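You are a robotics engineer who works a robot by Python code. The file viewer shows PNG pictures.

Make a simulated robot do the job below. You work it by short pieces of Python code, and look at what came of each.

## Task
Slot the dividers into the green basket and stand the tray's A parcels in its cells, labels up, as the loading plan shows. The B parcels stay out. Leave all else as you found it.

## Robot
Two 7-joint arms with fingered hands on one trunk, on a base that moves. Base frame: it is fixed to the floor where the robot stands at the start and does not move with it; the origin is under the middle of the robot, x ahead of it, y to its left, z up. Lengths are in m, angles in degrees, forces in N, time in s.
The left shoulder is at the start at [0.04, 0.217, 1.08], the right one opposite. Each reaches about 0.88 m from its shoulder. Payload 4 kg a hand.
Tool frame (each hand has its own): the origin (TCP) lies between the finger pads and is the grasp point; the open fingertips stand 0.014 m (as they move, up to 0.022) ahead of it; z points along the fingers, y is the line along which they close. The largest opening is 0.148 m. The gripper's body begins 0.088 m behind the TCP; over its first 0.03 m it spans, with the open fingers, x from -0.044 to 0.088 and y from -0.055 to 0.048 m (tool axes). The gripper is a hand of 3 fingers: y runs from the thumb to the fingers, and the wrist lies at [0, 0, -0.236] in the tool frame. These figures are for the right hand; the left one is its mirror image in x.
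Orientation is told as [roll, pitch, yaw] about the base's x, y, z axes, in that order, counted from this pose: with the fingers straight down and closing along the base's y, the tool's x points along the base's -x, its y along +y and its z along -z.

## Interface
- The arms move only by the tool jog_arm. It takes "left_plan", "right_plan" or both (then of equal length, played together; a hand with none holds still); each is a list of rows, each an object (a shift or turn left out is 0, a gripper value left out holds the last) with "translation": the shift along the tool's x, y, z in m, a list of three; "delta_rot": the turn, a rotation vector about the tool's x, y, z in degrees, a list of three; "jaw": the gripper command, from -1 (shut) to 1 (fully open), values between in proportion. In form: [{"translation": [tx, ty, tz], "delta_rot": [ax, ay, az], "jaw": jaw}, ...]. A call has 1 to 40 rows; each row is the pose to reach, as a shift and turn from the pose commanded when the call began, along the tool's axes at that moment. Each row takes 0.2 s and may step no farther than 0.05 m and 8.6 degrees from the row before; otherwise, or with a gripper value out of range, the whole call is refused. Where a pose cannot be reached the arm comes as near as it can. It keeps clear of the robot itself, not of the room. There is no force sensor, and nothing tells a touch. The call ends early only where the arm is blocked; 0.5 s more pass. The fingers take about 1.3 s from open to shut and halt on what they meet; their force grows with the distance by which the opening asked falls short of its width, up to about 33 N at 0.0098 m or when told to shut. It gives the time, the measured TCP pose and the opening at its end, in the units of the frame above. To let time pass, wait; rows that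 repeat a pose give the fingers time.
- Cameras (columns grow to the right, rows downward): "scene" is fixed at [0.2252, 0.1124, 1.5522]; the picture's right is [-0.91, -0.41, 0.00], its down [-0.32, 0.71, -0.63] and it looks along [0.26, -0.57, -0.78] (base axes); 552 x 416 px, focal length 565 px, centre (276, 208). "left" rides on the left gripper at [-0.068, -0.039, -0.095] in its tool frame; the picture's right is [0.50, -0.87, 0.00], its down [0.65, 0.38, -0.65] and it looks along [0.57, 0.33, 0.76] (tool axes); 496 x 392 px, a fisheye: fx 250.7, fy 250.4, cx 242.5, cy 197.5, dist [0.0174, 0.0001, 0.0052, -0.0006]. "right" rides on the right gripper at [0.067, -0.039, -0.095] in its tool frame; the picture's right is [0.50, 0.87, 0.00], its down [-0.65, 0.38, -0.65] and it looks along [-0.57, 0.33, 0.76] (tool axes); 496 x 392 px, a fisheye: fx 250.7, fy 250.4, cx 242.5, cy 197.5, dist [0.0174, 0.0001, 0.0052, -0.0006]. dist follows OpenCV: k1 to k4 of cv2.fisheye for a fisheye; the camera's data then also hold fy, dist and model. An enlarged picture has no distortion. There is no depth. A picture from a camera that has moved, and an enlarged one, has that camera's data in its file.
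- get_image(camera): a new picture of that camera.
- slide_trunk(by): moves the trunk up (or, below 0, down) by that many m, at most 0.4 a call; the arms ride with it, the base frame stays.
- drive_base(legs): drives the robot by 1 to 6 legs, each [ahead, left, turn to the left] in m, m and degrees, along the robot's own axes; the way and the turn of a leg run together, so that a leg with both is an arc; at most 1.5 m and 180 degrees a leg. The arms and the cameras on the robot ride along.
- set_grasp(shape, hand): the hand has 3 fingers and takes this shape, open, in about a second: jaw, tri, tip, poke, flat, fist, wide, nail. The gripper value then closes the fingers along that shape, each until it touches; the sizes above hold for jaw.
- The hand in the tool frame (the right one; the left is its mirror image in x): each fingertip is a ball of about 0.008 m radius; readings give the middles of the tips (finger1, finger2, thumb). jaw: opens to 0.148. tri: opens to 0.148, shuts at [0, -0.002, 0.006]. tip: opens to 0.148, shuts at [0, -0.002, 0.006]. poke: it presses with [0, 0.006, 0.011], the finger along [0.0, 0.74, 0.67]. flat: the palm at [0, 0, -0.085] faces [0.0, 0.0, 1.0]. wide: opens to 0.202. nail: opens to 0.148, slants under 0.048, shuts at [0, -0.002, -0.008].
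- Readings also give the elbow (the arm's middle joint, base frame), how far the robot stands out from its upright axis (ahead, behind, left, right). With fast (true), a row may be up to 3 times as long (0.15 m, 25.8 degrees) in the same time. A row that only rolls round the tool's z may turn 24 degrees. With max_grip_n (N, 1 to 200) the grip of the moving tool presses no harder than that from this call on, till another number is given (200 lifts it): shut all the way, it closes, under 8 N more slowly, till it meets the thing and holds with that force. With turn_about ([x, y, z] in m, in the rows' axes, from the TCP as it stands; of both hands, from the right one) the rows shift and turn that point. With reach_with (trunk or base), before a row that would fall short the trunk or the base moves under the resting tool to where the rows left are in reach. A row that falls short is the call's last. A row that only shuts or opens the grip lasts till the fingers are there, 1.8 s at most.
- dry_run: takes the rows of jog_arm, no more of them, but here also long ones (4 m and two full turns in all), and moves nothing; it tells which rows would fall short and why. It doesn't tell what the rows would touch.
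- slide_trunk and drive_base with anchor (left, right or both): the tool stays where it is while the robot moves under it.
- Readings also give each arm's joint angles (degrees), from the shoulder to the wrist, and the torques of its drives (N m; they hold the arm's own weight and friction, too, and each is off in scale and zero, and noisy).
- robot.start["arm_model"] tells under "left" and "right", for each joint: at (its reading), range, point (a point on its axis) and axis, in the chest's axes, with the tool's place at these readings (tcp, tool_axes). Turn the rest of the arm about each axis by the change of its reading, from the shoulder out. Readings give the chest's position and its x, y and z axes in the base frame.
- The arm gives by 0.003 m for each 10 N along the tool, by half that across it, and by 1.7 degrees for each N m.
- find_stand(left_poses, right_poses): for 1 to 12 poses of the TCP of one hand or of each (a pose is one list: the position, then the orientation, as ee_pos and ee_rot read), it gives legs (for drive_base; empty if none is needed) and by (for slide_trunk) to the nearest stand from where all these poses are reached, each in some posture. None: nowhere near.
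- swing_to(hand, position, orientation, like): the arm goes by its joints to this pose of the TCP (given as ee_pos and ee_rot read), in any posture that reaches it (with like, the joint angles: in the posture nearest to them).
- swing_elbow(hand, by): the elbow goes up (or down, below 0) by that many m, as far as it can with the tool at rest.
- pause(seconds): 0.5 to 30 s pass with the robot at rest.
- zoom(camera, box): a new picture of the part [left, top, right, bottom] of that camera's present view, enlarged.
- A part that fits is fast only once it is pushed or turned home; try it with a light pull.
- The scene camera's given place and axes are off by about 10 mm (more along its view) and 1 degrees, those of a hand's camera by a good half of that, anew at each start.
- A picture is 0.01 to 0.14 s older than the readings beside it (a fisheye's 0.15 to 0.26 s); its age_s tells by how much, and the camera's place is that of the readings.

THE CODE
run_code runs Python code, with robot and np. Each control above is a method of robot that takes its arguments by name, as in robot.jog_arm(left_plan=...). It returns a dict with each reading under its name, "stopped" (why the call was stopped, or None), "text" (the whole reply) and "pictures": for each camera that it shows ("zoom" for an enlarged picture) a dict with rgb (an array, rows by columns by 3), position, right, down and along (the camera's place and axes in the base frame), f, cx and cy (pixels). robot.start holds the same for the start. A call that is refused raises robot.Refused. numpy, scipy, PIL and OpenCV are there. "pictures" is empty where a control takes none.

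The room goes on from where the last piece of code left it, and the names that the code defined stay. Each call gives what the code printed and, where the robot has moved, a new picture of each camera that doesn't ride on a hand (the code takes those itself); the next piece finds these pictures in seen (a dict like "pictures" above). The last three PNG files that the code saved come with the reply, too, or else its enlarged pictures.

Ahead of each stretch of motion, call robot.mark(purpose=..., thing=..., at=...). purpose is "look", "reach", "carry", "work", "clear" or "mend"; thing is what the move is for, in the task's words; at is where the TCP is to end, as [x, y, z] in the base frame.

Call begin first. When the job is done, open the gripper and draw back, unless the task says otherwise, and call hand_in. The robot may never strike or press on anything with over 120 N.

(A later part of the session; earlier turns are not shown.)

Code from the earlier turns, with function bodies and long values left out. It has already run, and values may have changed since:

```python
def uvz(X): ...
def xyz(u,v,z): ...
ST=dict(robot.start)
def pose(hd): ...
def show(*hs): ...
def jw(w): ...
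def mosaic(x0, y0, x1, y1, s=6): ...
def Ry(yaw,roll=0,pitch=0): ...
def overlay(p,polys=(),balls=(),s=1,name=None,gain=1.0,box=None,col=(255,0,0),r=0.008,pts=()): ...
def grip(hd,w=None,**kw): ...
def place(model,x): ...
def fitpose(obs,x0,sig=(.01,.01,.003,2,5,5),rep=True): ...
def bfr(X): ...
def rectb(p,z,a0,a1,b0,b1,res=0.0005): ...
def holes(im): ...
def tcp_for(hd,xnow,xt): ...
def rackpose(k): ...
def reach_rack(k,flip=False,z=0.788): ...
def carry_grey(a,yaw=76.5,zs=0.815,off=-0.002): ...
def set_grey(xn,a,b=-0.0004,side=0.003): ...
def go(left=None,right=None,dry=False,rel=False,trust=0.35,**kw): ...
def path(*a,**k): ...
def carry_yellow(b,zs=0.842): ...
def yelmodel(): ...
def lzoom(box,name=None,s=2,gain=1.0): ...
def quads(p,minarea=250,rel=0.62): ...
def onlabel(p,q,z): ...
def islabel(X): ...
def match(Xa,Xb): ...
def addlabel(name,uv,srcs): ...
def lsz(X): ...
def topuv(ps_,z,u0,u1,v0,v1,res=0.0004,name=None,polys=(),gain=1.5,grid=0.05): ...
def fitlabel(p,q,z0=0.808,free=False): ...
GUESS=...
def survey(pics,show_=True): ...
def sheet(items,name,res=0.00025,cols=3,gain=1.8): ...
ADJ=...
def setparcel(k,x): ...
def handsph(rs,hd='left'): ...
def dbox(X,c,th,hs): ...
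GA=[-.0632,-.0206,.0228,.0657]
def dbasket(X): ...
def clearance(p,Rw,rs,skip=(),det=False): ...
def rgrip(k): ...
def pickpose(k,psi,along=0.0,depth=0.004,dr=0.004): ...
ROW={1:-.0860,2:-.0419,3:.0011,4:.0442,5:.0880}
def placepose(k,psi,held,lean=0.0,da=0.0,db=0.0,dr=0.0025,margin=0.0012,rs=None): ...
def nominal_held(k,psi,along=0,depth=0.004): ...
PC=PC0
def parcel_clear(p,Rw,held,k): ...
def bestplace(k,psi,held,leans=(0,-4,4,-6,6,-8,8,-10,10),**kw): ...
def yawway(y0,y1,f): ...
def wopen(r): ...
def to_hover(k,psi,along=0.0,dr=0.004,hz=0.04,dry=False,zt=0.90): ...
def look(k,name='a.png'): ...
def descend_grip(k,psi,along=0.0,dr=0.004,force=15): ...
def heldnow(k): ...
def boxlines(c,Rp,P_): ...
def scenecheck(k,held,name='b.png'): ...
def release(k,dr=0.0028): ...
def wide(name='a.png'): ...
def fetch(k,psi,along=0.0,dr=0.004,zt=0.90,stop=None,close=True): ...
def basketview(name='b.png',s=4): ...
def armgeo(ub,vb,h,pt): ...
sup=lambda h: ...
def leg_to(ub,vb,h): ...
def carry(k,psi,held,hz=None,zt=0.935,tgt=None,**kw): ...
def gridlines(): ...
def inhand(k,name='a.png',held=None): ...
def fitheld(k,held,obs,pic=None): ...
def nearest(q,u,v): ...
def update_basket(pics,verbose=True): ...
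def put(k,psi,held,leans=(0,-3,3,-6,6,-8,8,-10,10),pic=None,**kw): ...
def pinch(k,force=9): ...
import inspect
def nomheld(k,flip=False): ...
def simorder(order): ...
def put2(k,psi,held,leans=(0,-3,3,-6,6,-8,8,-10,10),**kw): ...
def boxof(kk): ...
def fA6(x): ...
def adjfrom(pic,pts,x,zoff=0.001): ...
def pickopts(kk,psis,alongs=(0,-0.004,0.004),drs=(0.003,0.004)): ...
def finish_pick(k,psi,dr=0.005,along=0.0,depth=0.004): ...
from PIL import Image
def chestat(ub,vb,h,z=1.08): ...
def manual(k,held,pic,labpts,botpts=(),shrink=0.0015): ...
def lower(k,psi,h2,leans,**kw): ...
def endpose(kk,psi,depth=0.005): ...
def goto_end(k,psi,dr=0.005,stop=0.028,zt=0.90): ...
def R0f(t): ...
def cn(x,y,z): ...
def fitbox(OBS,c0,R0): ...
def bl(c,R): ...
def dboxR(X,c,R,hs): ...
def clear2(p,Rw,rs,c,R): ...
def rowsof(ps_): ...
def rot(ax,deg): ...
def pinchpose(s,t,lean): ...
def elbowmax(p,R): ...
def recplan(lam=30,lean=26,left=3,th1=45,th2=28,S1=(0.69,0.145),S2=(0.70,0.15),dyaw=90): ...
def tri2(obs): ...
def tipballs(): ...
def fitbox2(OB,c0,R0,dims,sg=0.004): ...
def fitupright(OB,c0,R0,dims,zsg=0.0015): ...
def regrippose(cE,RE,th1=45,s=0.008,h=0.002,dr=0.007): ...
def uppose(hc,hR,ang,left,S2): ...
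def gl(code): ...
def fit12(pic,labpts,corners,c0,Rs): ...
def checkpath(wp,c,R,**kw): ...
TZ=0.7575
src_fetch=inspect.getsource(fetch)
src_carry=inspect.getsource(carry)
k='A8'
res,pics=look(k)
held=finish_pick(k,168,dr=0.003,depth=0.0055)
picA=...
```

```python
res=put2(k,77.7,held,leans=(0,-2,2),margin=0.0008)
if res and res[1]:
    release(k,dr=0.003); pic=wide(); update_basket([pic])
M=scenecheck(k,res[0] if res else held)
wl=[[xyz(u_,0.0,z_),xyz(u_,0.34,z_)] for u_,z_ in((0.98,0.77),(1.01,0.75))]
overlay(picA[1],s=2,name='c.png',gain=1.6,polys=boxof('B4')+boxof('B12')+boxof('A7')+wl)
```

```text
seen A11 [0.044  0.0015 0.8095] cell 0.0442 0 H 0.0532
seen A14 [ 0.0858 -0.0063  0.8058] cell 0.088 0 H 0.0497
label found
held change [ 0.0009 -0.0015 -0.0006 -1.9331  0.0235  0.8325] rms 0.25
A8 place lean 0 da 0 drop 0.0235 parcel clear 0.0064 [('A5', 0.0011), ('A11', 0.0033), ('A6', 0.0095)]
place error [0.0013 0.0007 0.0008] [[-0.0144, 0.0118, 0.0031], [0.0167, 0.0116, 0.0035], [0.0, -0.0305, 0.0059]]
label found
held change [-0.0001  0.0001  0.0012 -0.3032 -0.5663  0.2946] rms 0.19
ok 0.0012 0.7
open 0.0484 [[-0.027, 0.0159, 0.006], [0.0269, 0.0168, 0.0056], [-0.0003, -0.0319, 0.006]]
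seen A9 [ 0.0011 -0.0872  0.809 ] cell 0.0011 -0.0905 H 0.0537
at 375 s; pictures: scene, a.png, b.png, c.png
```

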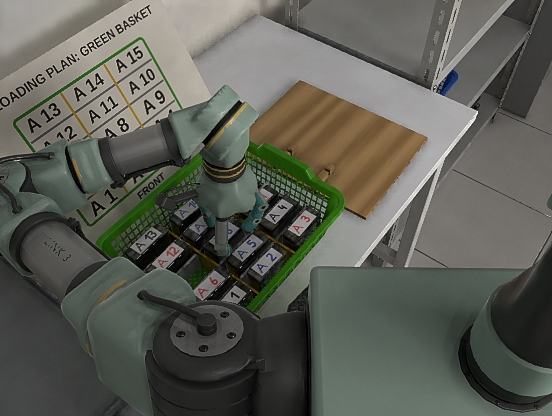

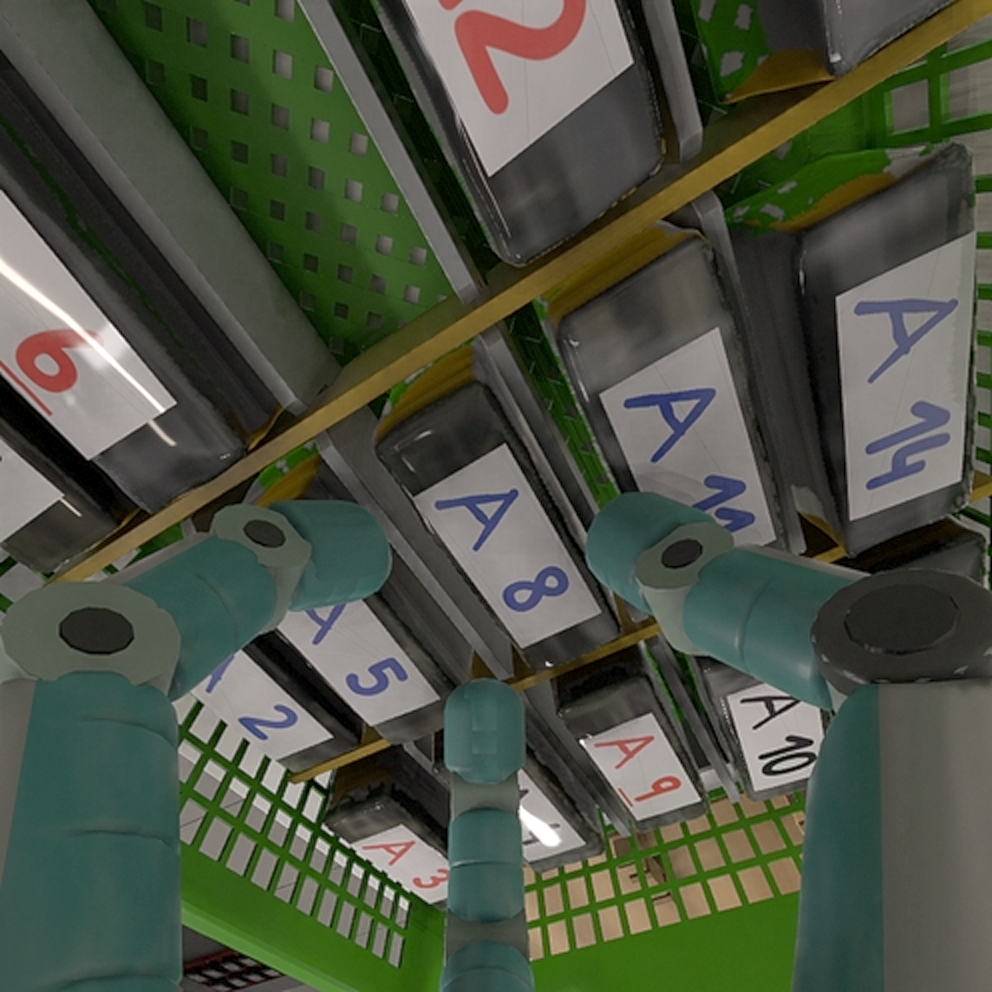

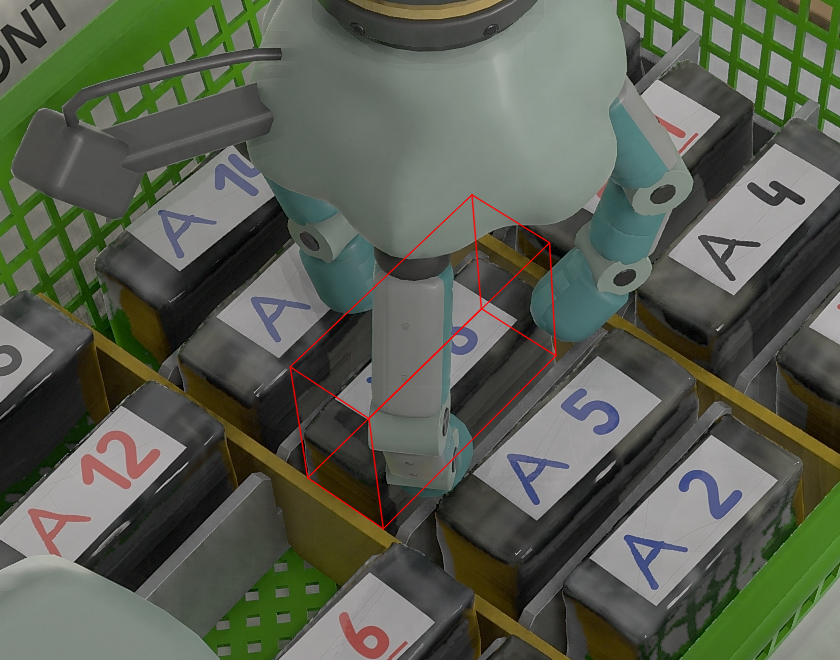

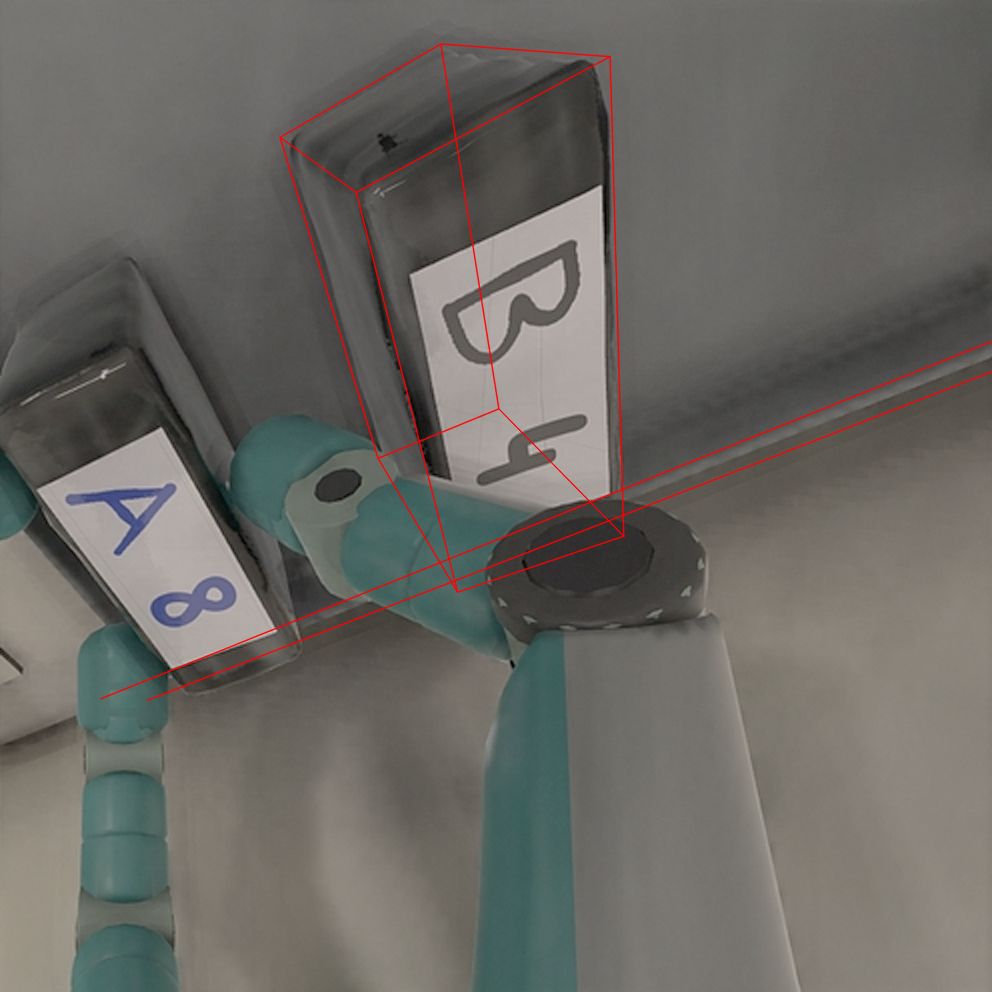

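```python
k='A7'; PC[k]['c']=xyz(0.9122,0.2735,0.8111); PC[k]['H']=0.8111-TZ
p,Rw,y,rc=endpose(k,168,depth=0.009); print(uvz(p),y,rc,clearance(p,Rw,rc+0.006,(),True),elbowmax(p+xyz(-0.01,0.022,0),Rw))
p0_=pose('left')[0]
txt=robot.dry_run(left_plan=rowsof([(p0_+[0,0,0.07],Ry(77.7)),(xyz(0.70,0.10,0.90),Ry(125)),(p+[0,0,0.08],Rw),(p,Rw),(p+xyz(-0.01,0.022,0.003),Rw),(p+xyz(-0.01,0.022,0.03),Rw)]))['text']; print(txt.split('\n')[0])
if 'every row' in txt and goto_end(k,168,dr=0.006,stop=0.028):
    res,pics=look(k); pic=lzoom([60,20,380,300]); overlay(pic,s=2,name='b.png',gain=1.5,polys=boxof('A7')+boxof('B12'))
```

```text
[0.9112 0.3011 0.8021] 169.85606560321554 0.052896304849884515 [('A7', 0.0052), ('B12', 0.0182), ('B7', 0.1032)] (0.301, 0.615)
every row is in reach
every row is in reach
left xyz [0.954, 0.0994, 0.8333] uvz [0.9109 0.3003 0.8333] rot [0.2, 0.0, 169.9] w 0.0993 q [61.2, 97.7, -80.0, 47.7, -102.7, 94.4, 65.9] elbow [0.6346 0.2844 1.1156]
t 380.5 stopped None base [0.1423, -0.0745, -65.5] chest [0.1409, -0.0771, 1.0998]
[-0.0002 -0.0007  0.0272] [[-0.0515, 0.029, 0.0062], [0.0503, 0.0291, 0.0055], [0.0006, -0.0583, 0.0071]]
B12 [0.9152 0.2311 0.805 ] -10.4 0.28 1 [0.805]
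A7 [0.9123 0.2719 0.8111] -9.0 0.14 1 [0.8111]
label moved by [-0.001  -0.002   0.0002] -0.07637132966848889
at 380 s; pictures: scene, a.png, b.png
```

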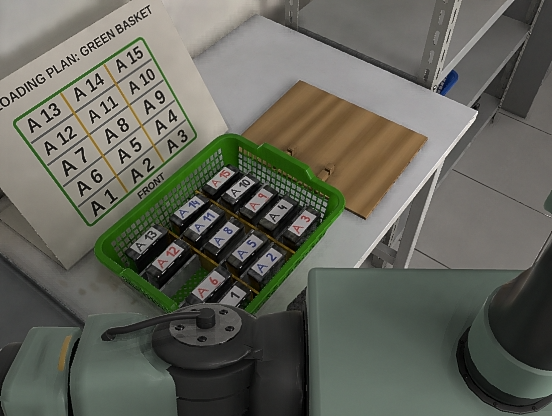

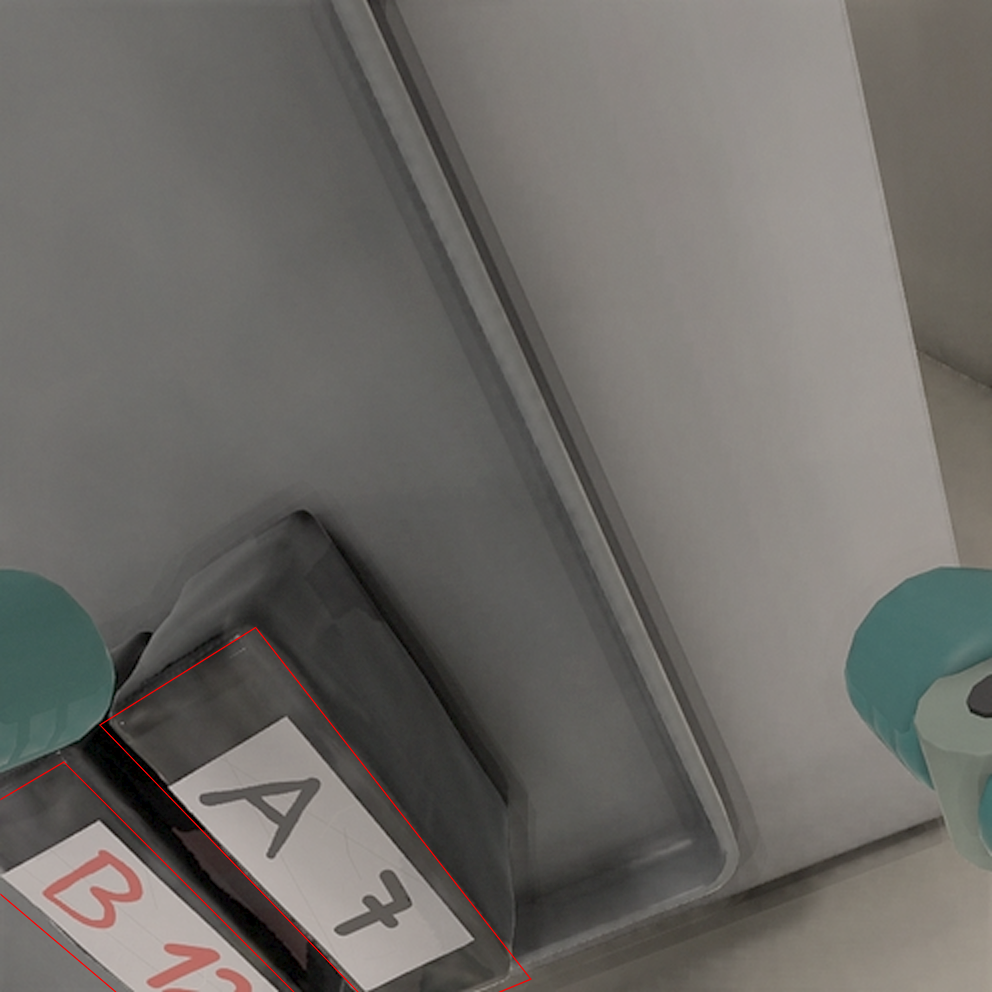

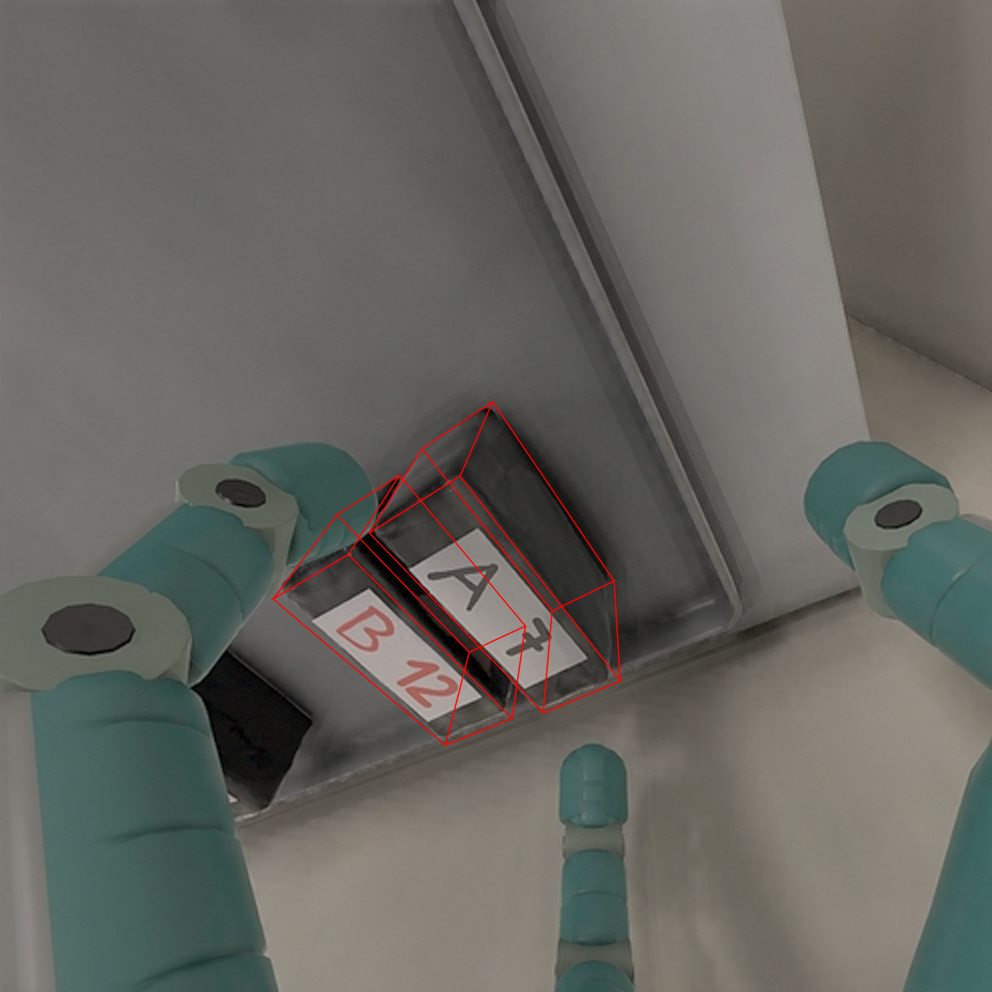

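```python
edge=[uvz(X) for X in onlabel(pics[0],np.array([[400,190],[560,520],[680,810]])/2,0.7575)]; print(edge)
setparcel(k,res[k][0]); setparcel('B12',res['B12'][0])
p,Rw,y,rc=endpose(k,168,depth=0.009); print(clearance(p,Rw,rc+0.006,(),True))
dv=min(0.022,min(e_[1] for e_ in edge)-0.003-0.0155-uvz(PC[k]['c'])[1]); print('shift',dv)
go(left=[(p+[0,0,0.02],Rw,None,0.012),(p,None,None,0.010)]); e=pose('left')[0]-p; print(uvz(e),ST['left_fingertips'])
if np.linalg.norm(e)<0.003 and dv>0.017:
    grip('left',wopen(rc-0.004),max_grip_n=6); ft=np.array(ST['left_fingertips']); print(ST['left_gripper_width'],ft)
    if ft[1,0]-ft[0,0]>0.088:
        p1=pose('left')[0]; d=xyz(-0.008,dv,0); p2=p1+d
        robot.mark(purpose='work',thing='parcel A 7',at=list(map(float,p2)))
        go(left=[(p1+d*0.1+[0,0,0.003],None,None,0.004),(p2-d*0.1+[0,0,0.003],None,None,0.008),(p2-[0,0,0.0005],None,None,0.003)]); print(uvz(pose('left')[0]-p2),ST['left_fingertips'])
        robot.mark(purpose='reach',thing='parcel A 7',at=list(map(float,pickpose(k,168)[0]+d)))
        grip('left',wopen(rc+0.007)); print(ST['left_fingertips'])
        GUESS['A7']=uvz(PC[k]['c']+d)[:2]
pic=lzoom([60,20,380,300]); res=survey([pic,lzoom([130,110,290,260]),lzoom([110,80,320,280])])
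if 'A7' in res: setparcel(k,res[k][0])
overlay(pic,s=2,name='b.png',gain=1.5,polys=boxof('A7')+boxof('B12'))
```

```text
[array([0.8452, 0.3221, 0.7575]), array([0.898 , 0.3227, 0.7575]), array([0.9666, 0.3196, 0.7575])]
[('A7', 0.0052), ('B12', 0.0188), ('B7', 0.1023)]
shift 0.022
[0.0008 0.0002 0.0003] [[-0.0515, 0.029, 0.0062], [0.0503, 0.0291, 0.0055], [-0.0004, -0.059, 0.0072]]
0.0851 [[-0.046   0.0267  0.0057]
 [ 0.044   0.025   0.0063]
 [ 0.0008 -0.049   0.0062]]
[ 0.0004 -0.0008 -0.0024] [[-0.0447, 0.0239, 0.0058], [0.046, 0.0241, 0.0067], [0.0008, -0.049, 0.0062]]
[[-0.0497, 0.0311, 0.0072], [0.0495, 0.0298, 0.0069], [0.0005, -0.0593, 0.0057]]
B12 [0.916  0.2311 0.8048] -10.2 0.54 1 [0.8048]
A7 [0.9049 0.2909 0.8107] -9.2 0.56 3 [0.811  0.8107 0.8109]
at 387 s; pictures: scene, b.png
```

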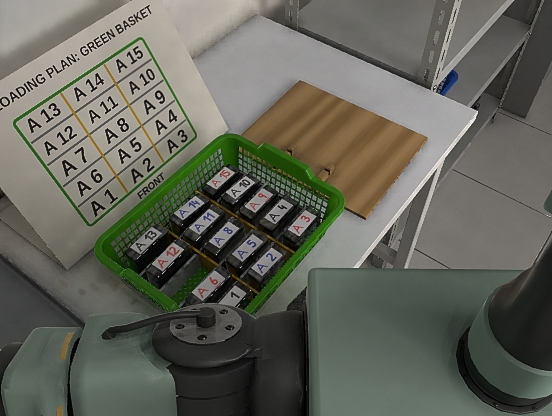

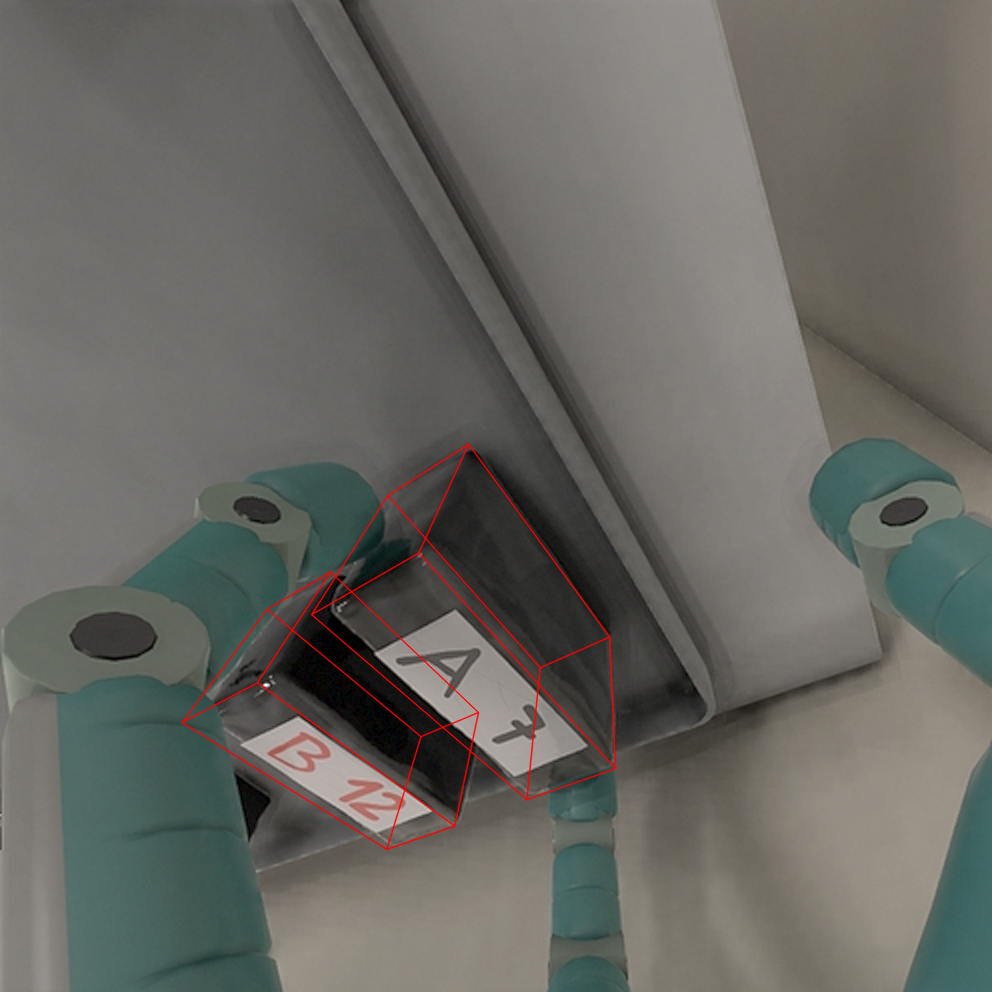

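```python
p,Rw,y,r=pickpose(k,168,depth=0.006,dr=0.005); print(uvz(p),clearance(p,Rw,r,(),True))
p1=pose('left')[0]; zt=PC[k]['c'][2]+0.021
go(left=[(np.r_[p1[:2],zt],None,None,0.014),(np.r_[p[:2],zt+0.002],Rw,jw(wopen(r)),0.009),(np.r_[p[:2],zt-0.002],None,None,0.003)]); show('left'); print(ST['left_fingertips'])
res,pics=look(k,'c.png')
held=None
if k in res and np.linalg.norm((res[k][0][:3]-PC[k]['c'])[:2])<0.005:
    setparcel(k,res[k][0]); held=finish_pick(k,168,dr=0.005,depth=0.006)
    pic=inhand(k,'a.png',held); h2=fitheld(k,held,[],pic)
```

```text
[0.904  0.2813 0.8047] [('A7', 0.003), ('B12', 0.0088), ('B7', 0.108)]
left xyz [0.9434, 0.0815, 0.8291] uvz [0.9044 0.2806 0.8291] rot [0.1, -0.1, 169.5] w 0.0499 q [62.0, 99.5, -80.5, 55.4, -103.4, 92.8, 72.2] elbow [0.6249 0.2931 1.1201]
t 389.1 stopped None base [0.1423, -0.0745, -65.5] chest [0.1417, -0.0769, 1.1001]
[[-0.0263, 0.0162, 0.005], [0.0278, 0.0158, 0.0051], [-0.0004, -0.033, 0.0056]]
A7 [0.9049 0.2911 0.8119] -9.4 0.3 2 [0.8119 0.812 ]
label moved by [-0.0084  0.0172  0.0009] -0.45589905700239947
clearance [('B12', 0.009), ('B7', 0.1083), ('B4', 0.1157)]
pick error [-0.0008  0.001  -0.0006]
width 0.0406 [[-0.0248, 0.0145, 0.006], [0.021, 0.0125, 0.0063], [-0.0004, -0.0293, 0.0057]]
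held [ 0.0007 -0.0079 -0.0064] from tips y -0.0085 gap 0.0266
label found
held change [-0.0004  0.0035  0.0017 -0.467   0.127  -0.5833] rms 0.4
at 391 s; pictures: scene, c.png, a.png
```

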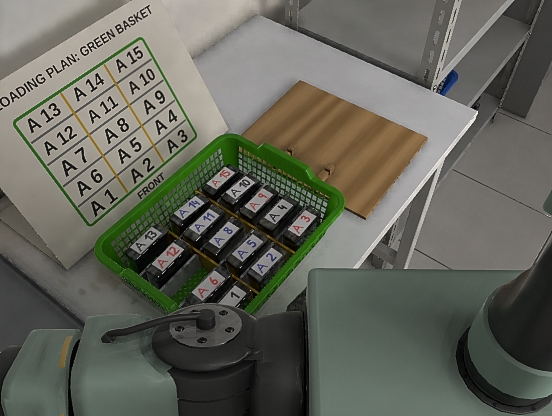

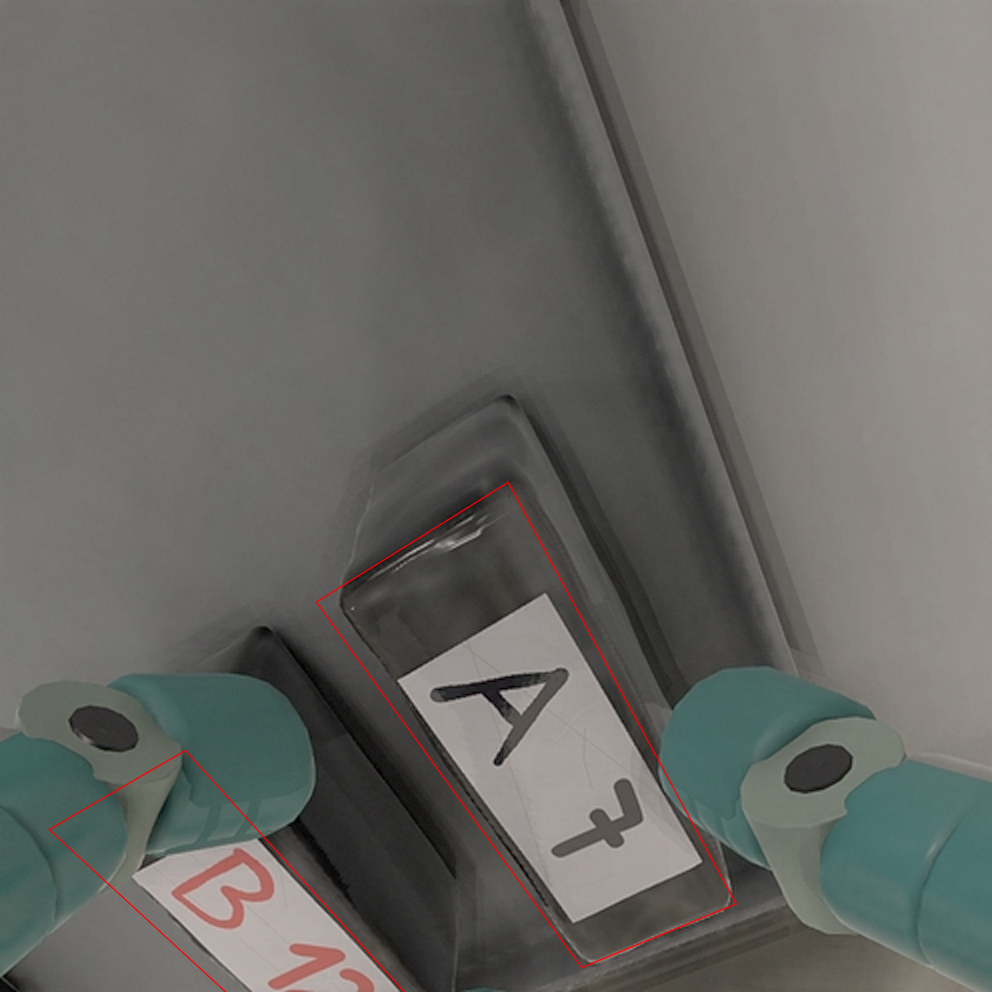

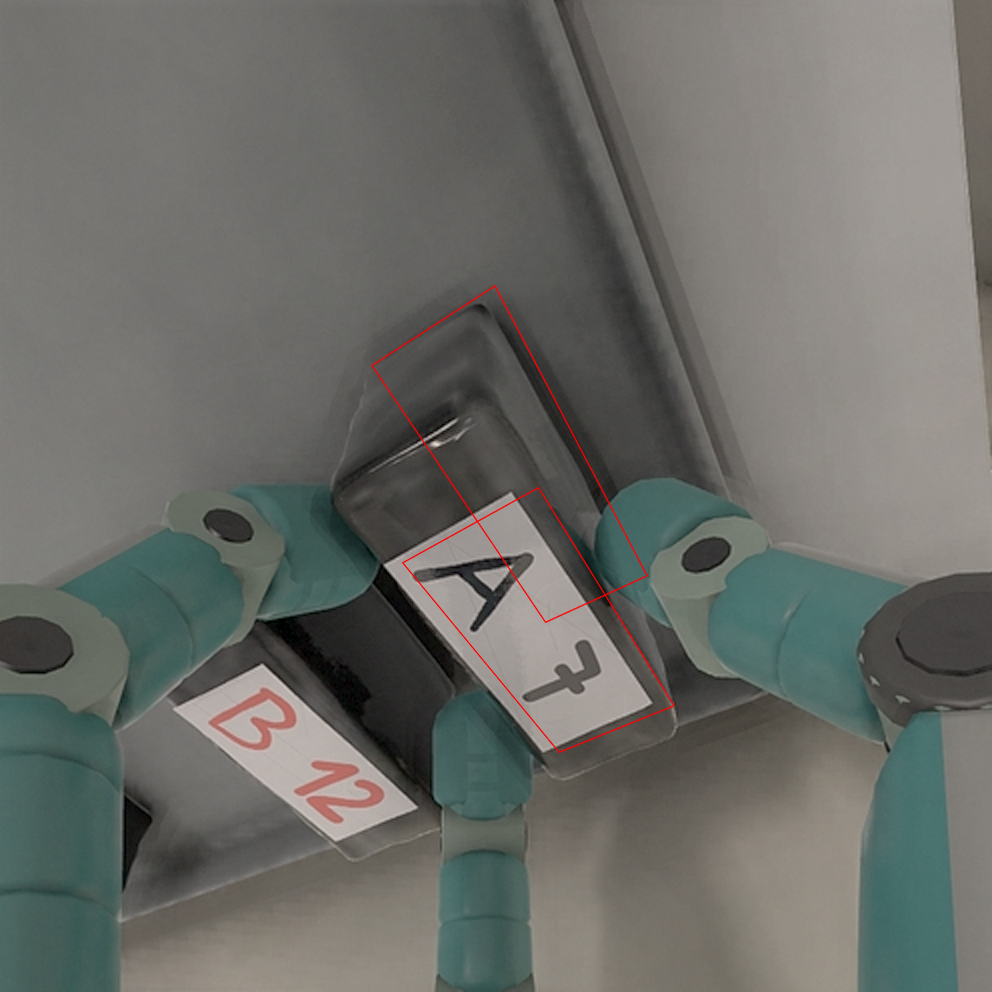

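```python
ADJ['A7']=(-0.0012,0.0011,-1.2,0.075,0.0275)
tgt=carry(k,77.7,held,leans=(0,-2,2))
if tgt: pic=lzoom([110,30,380,290]); h2=fitheld(k,held,[],pic); inhand(k,'a.png',h2); M=scenecheck(k,h2)
```

```text
A7 place lean 0 da 0 drop 0.025 parcel clear 0.0045 [('A12', 0.0014), ('A6', 0.0037), ('basket', 0.0103)]
every row is in reach
left xyz [0.5404, -0.2446, 0.8688] uvz [ 0.5801 -0.1239  0.8688] rot [-0.2, 0.1, 77.5] w 0.0355 q [60.8, 65.6, -54.4, 140.2, -139.6, 131.9, 75.7] elbow [0.7021 0.1181 1.0374]
t 396.7 stopped None base [0.1423, -0.0745, -65.5] chest [0.1409, -0.0778, 1.1058]
[[-0.0154, 0.0133, 0.0037], [0.015, 0.0136, 0.0039], [0.0, -0.0297, 0.006]]
label found
held change [-0.0008 -0.0015  0.0021 -0.8652  1.0433 -2.2099] rms 0.79
at 397 s; pictures: scene, a.png, b.png
```

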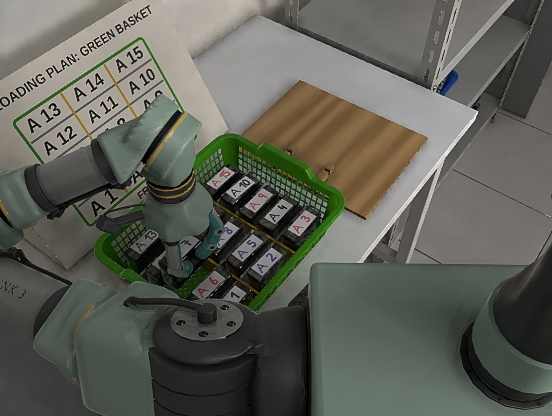

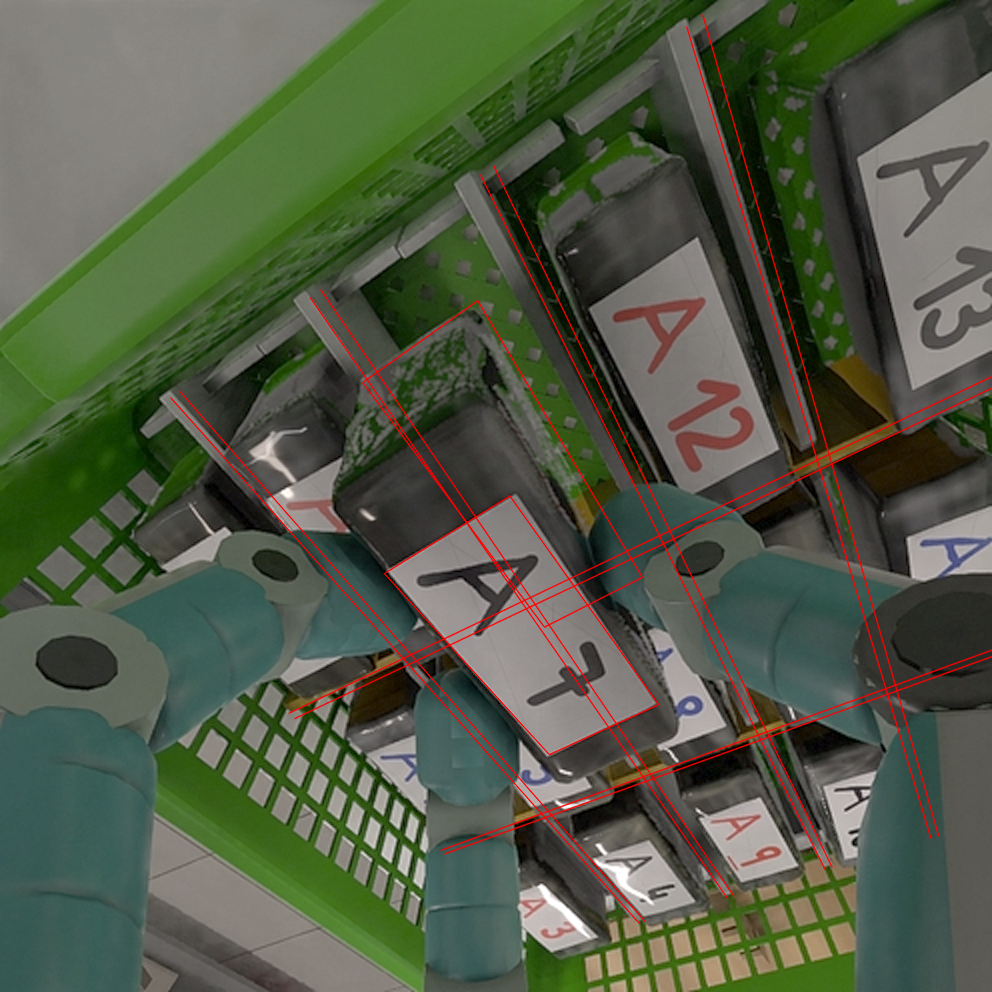

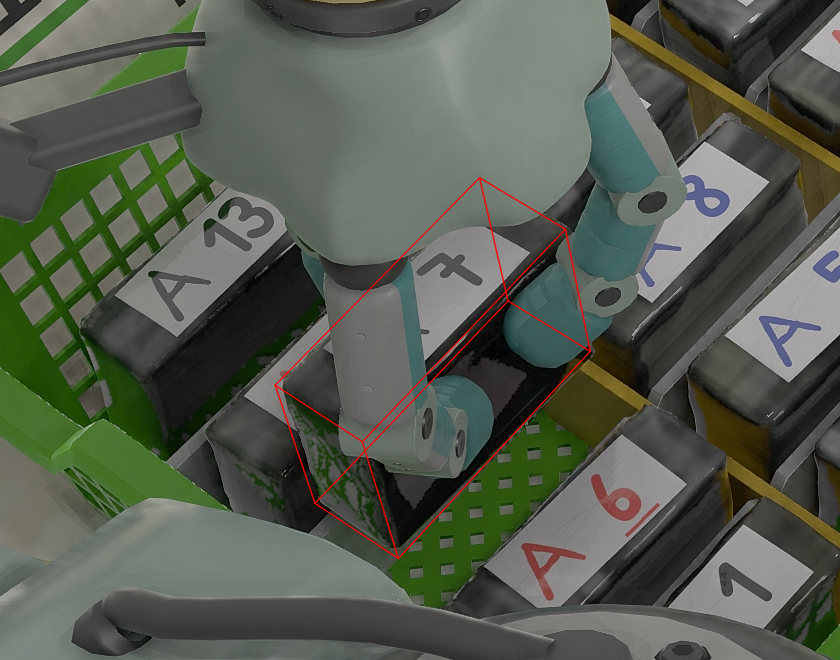

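```python
Mg=mosaic(90,125,355,355,s=4); overlay(Mg,name='b.png',gain=1.5,polys=gridlines())
pg=lzoom([110,0,400,260]); pl=[]
for l in gridlines():
    D=np.linspace(l[0],l[1],12); D=D[(D-pg['position'])@pg['along']>0.02]
    if len(D)>1: pl.append(D)
overlay(pg,s=2,name='a.png',gain=1.5,polys=pl); print(pg.get('age_s'))
print([bfr(X) for X in onlabel(pic,np.array([[678,25],[467,180],[305,297],[169,398]])/2,0.796)])
```

```text
0.241
[array([0.0629, 0.1456, 0.796 ]), array([0.0186, 0.1453, 0.796 ]), array([-0.023 ,  0.1453,  0.796 ]), array([-0.0651,  0.1448,  0.796 ])]
at 397 s; pictures: b.png, a.png
```

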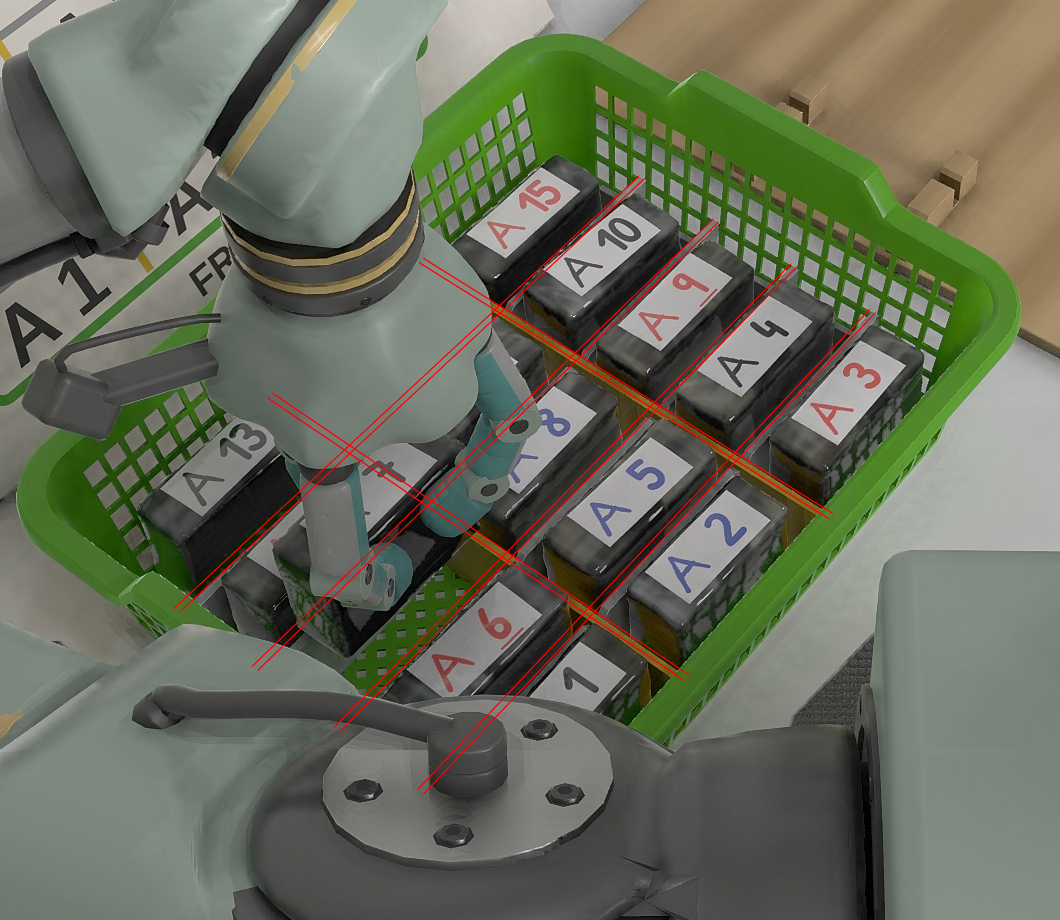

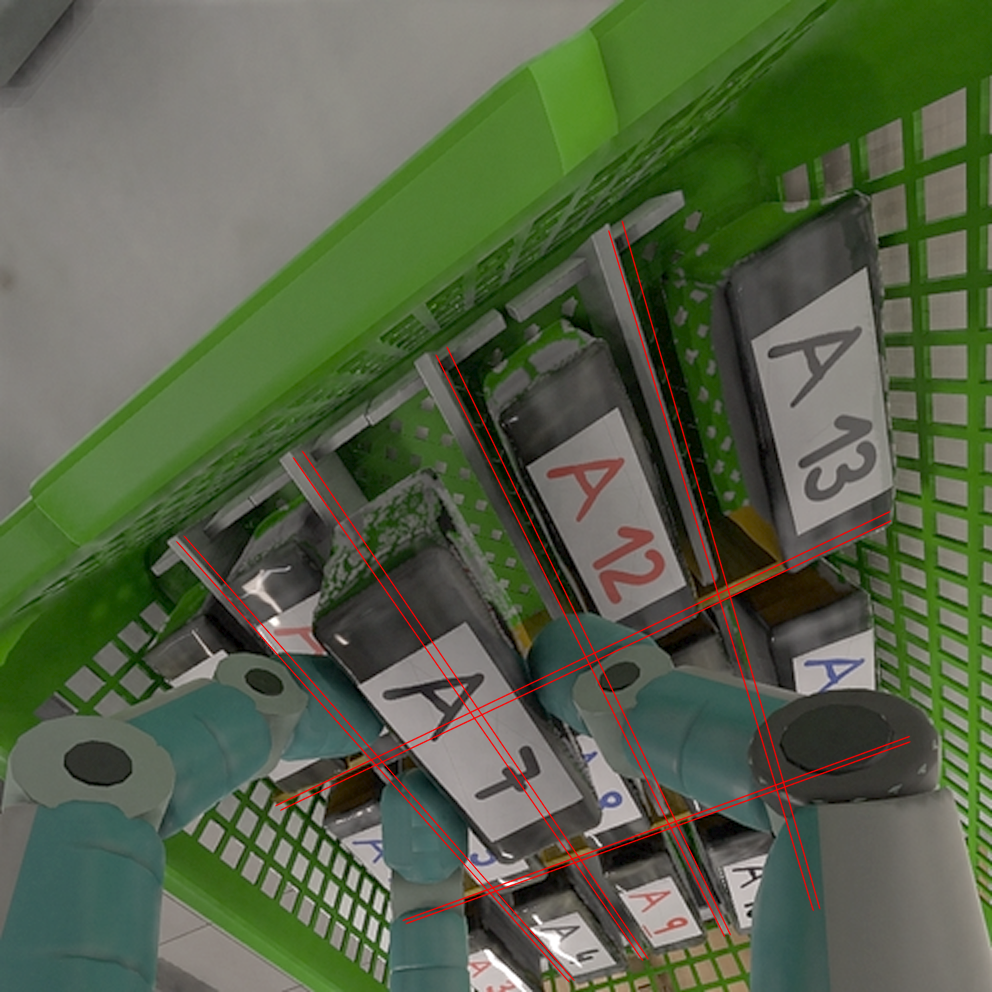

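```python
GA0=list(GA); ROW0=dict(ROW)
GA[:]=[-0.0651,-0.0228,0.0196,0.0632]; ROW[3]=-0.0013
res=put2(k,77.7,held,leans=(0,-2,2),margin=0.0008)
if res and res[1]:
    release(k,dr=0.003); pic=wide(); update_basket([pic])
M=scenecheck(k,res[0] if res else held)
GA[:]=GA0; ROW.update(ROW0)
```

```text
seen A9 [ 0.002  -0.0859  0.81  ] cell -0.0013 -0.0905 H 0.0537
seen A12 [0.0416 0.0916 0.8128] cell 0.0442 0.0905 H 0.0575
label found
held change [-0.001  -0.0016  0.0018 -1.3512  0.7949 -1.7628] rms 0.63
A7 place lean 0 da 0 drop 0.023 parcel clear 0.0045 [('A6', 0.0011), ('A12', 0.0025), ('basket', 0.0105)]
place error [ 0.0001 -0.0003 -0.0013] [[-0.0153, 0.0129, 0.0028], [0.015, 0.0136, 0.0039], [0.0, -0.0297, 0.006]]
label found
held change [-0.0002  0.001  -0.0012 -2.6616  0.5373  1.2888] rms 0.29
ok 0.0016 3.0
open 0.0502 [[-0.029, 0.0158, 0.0056], [0.0293, 0.0168, 0.0063], [0.0006, -0.0335, 0.0054]]
seen A9 [ 0.0005 -0.0877  0.8095] cell -0.0013 -0.0905 H 0.0537
seen A8 [0.0011 0.0025 0.8078] cell -0.0013 0 H 0.0512
seen A7 [-0.0029  0.0909  0.8105] cell -0.0013 0.0905 H 0.0544
at 399 s; pictures: scene, a.png, b.png
```

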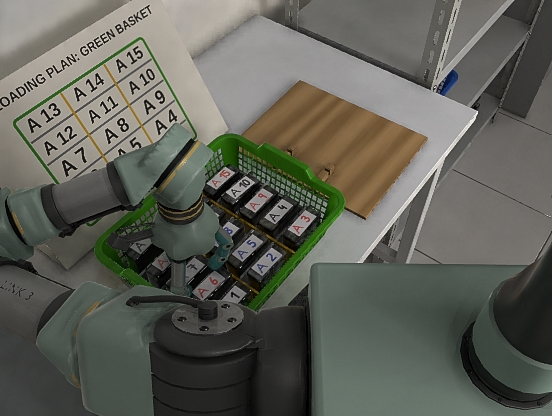

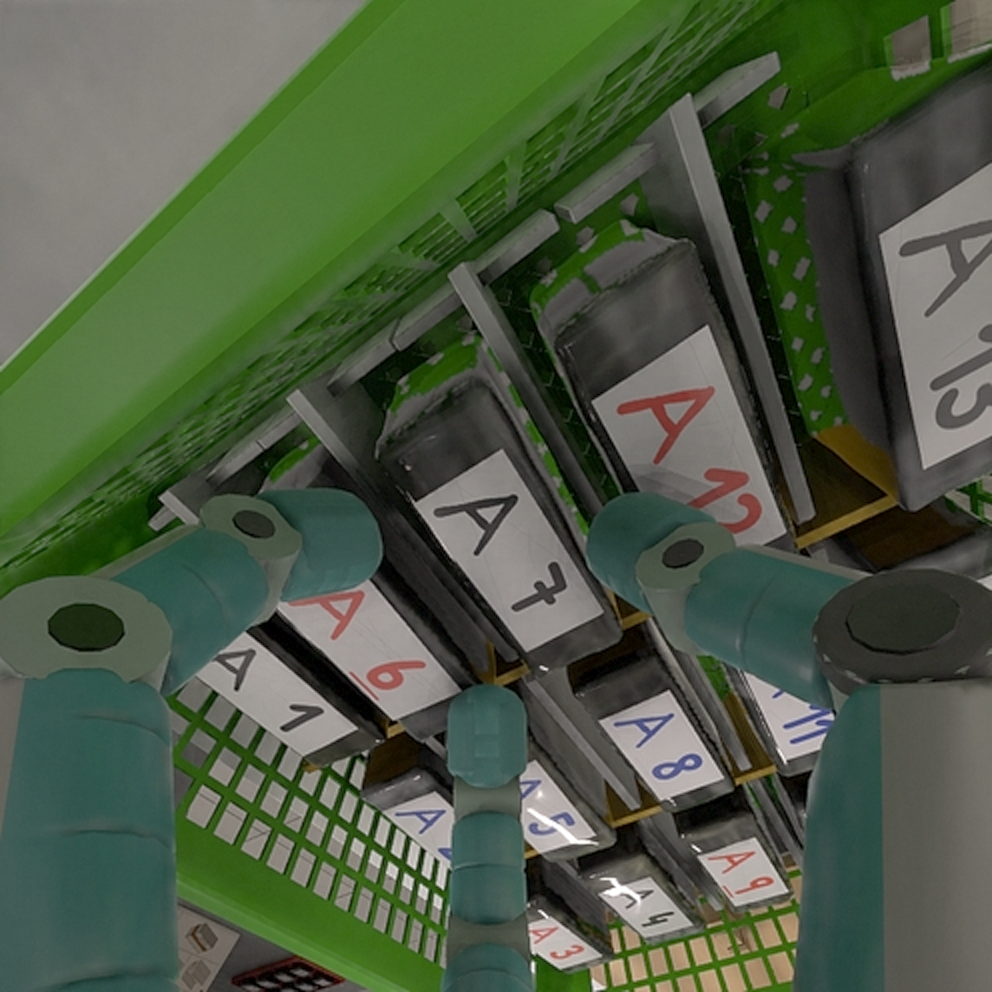

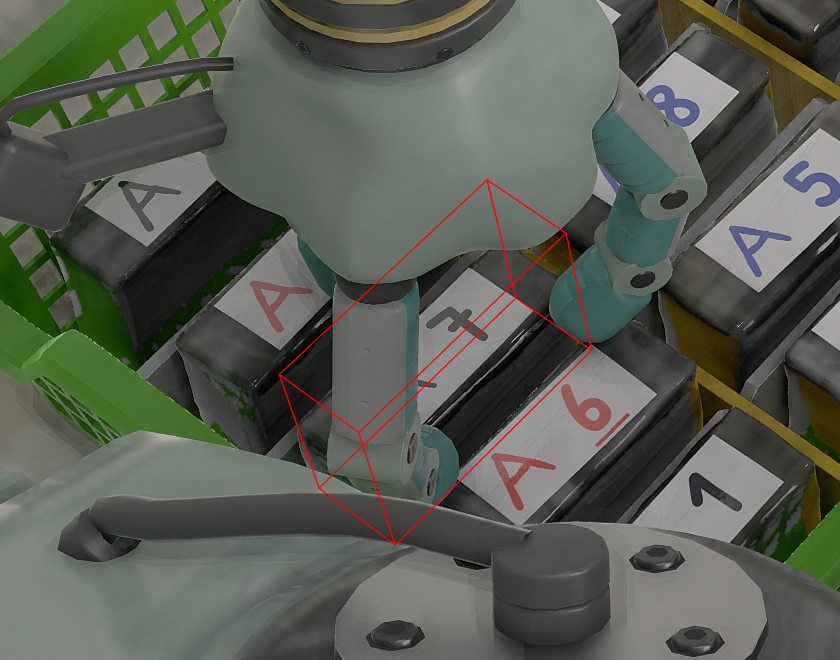

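```python
pz,Rz=pose('left'); pe=xyz(0.73,0.09,0.99)
robot.mark(purpose='clear',thing='green basket',at=list(map(float,pe)))
wp=[(pz+[0,0,0.02],None,None,0.02),(pz+[0,0,0.08],None,None,0.04),(pe,Ry(130),1.0)]
prr,Rrr=pose('right')
if go(left=wp,dry=True,wmax=8):
    go(left=wp,right=[(prr,Rrr,1.0)],wmax=8)
show()
M=basketview('b.png',s=4)
full=robot.get_image(camera='left')['pictures']['left']; Image.fromarray(np.clip(255*(full['rgb']/255.)**(1/1.3),0,255).astype(np.uint8)).resize((1240,980),Image.BICUBIC).save('a.png')
```

```text
every row is in reach
left xyz [0.7334, -0.0706, 0.9876] uvz [0.7316 0.0873 0.9876] rot [-0.1, -0.3, 129.7] w 0.1471 q [62.2, 108.0, -46.7, 115.4, -120.0, 126.7, 72.6] elbow [0.5916 0.3229 1.1639]
right xyz [-0.0679, -0.5399, 0.9503] uvz [ 0.0487 -0.542   0.9503] rot [-0.2, -0.1, -33.2] w 0.1475 q [107.8, 78.7, -92.3, 127.8, -121.3, 123.9, 64.4] elbow [-0.2247 -0.4892  1.132 ]
t 402.8 stopped None base [0.1423, -0.0745, -65.5] chest [0.1404, -0.0751, 1.1022]
at 403 s; pictures: scene, b.png, a.png
```

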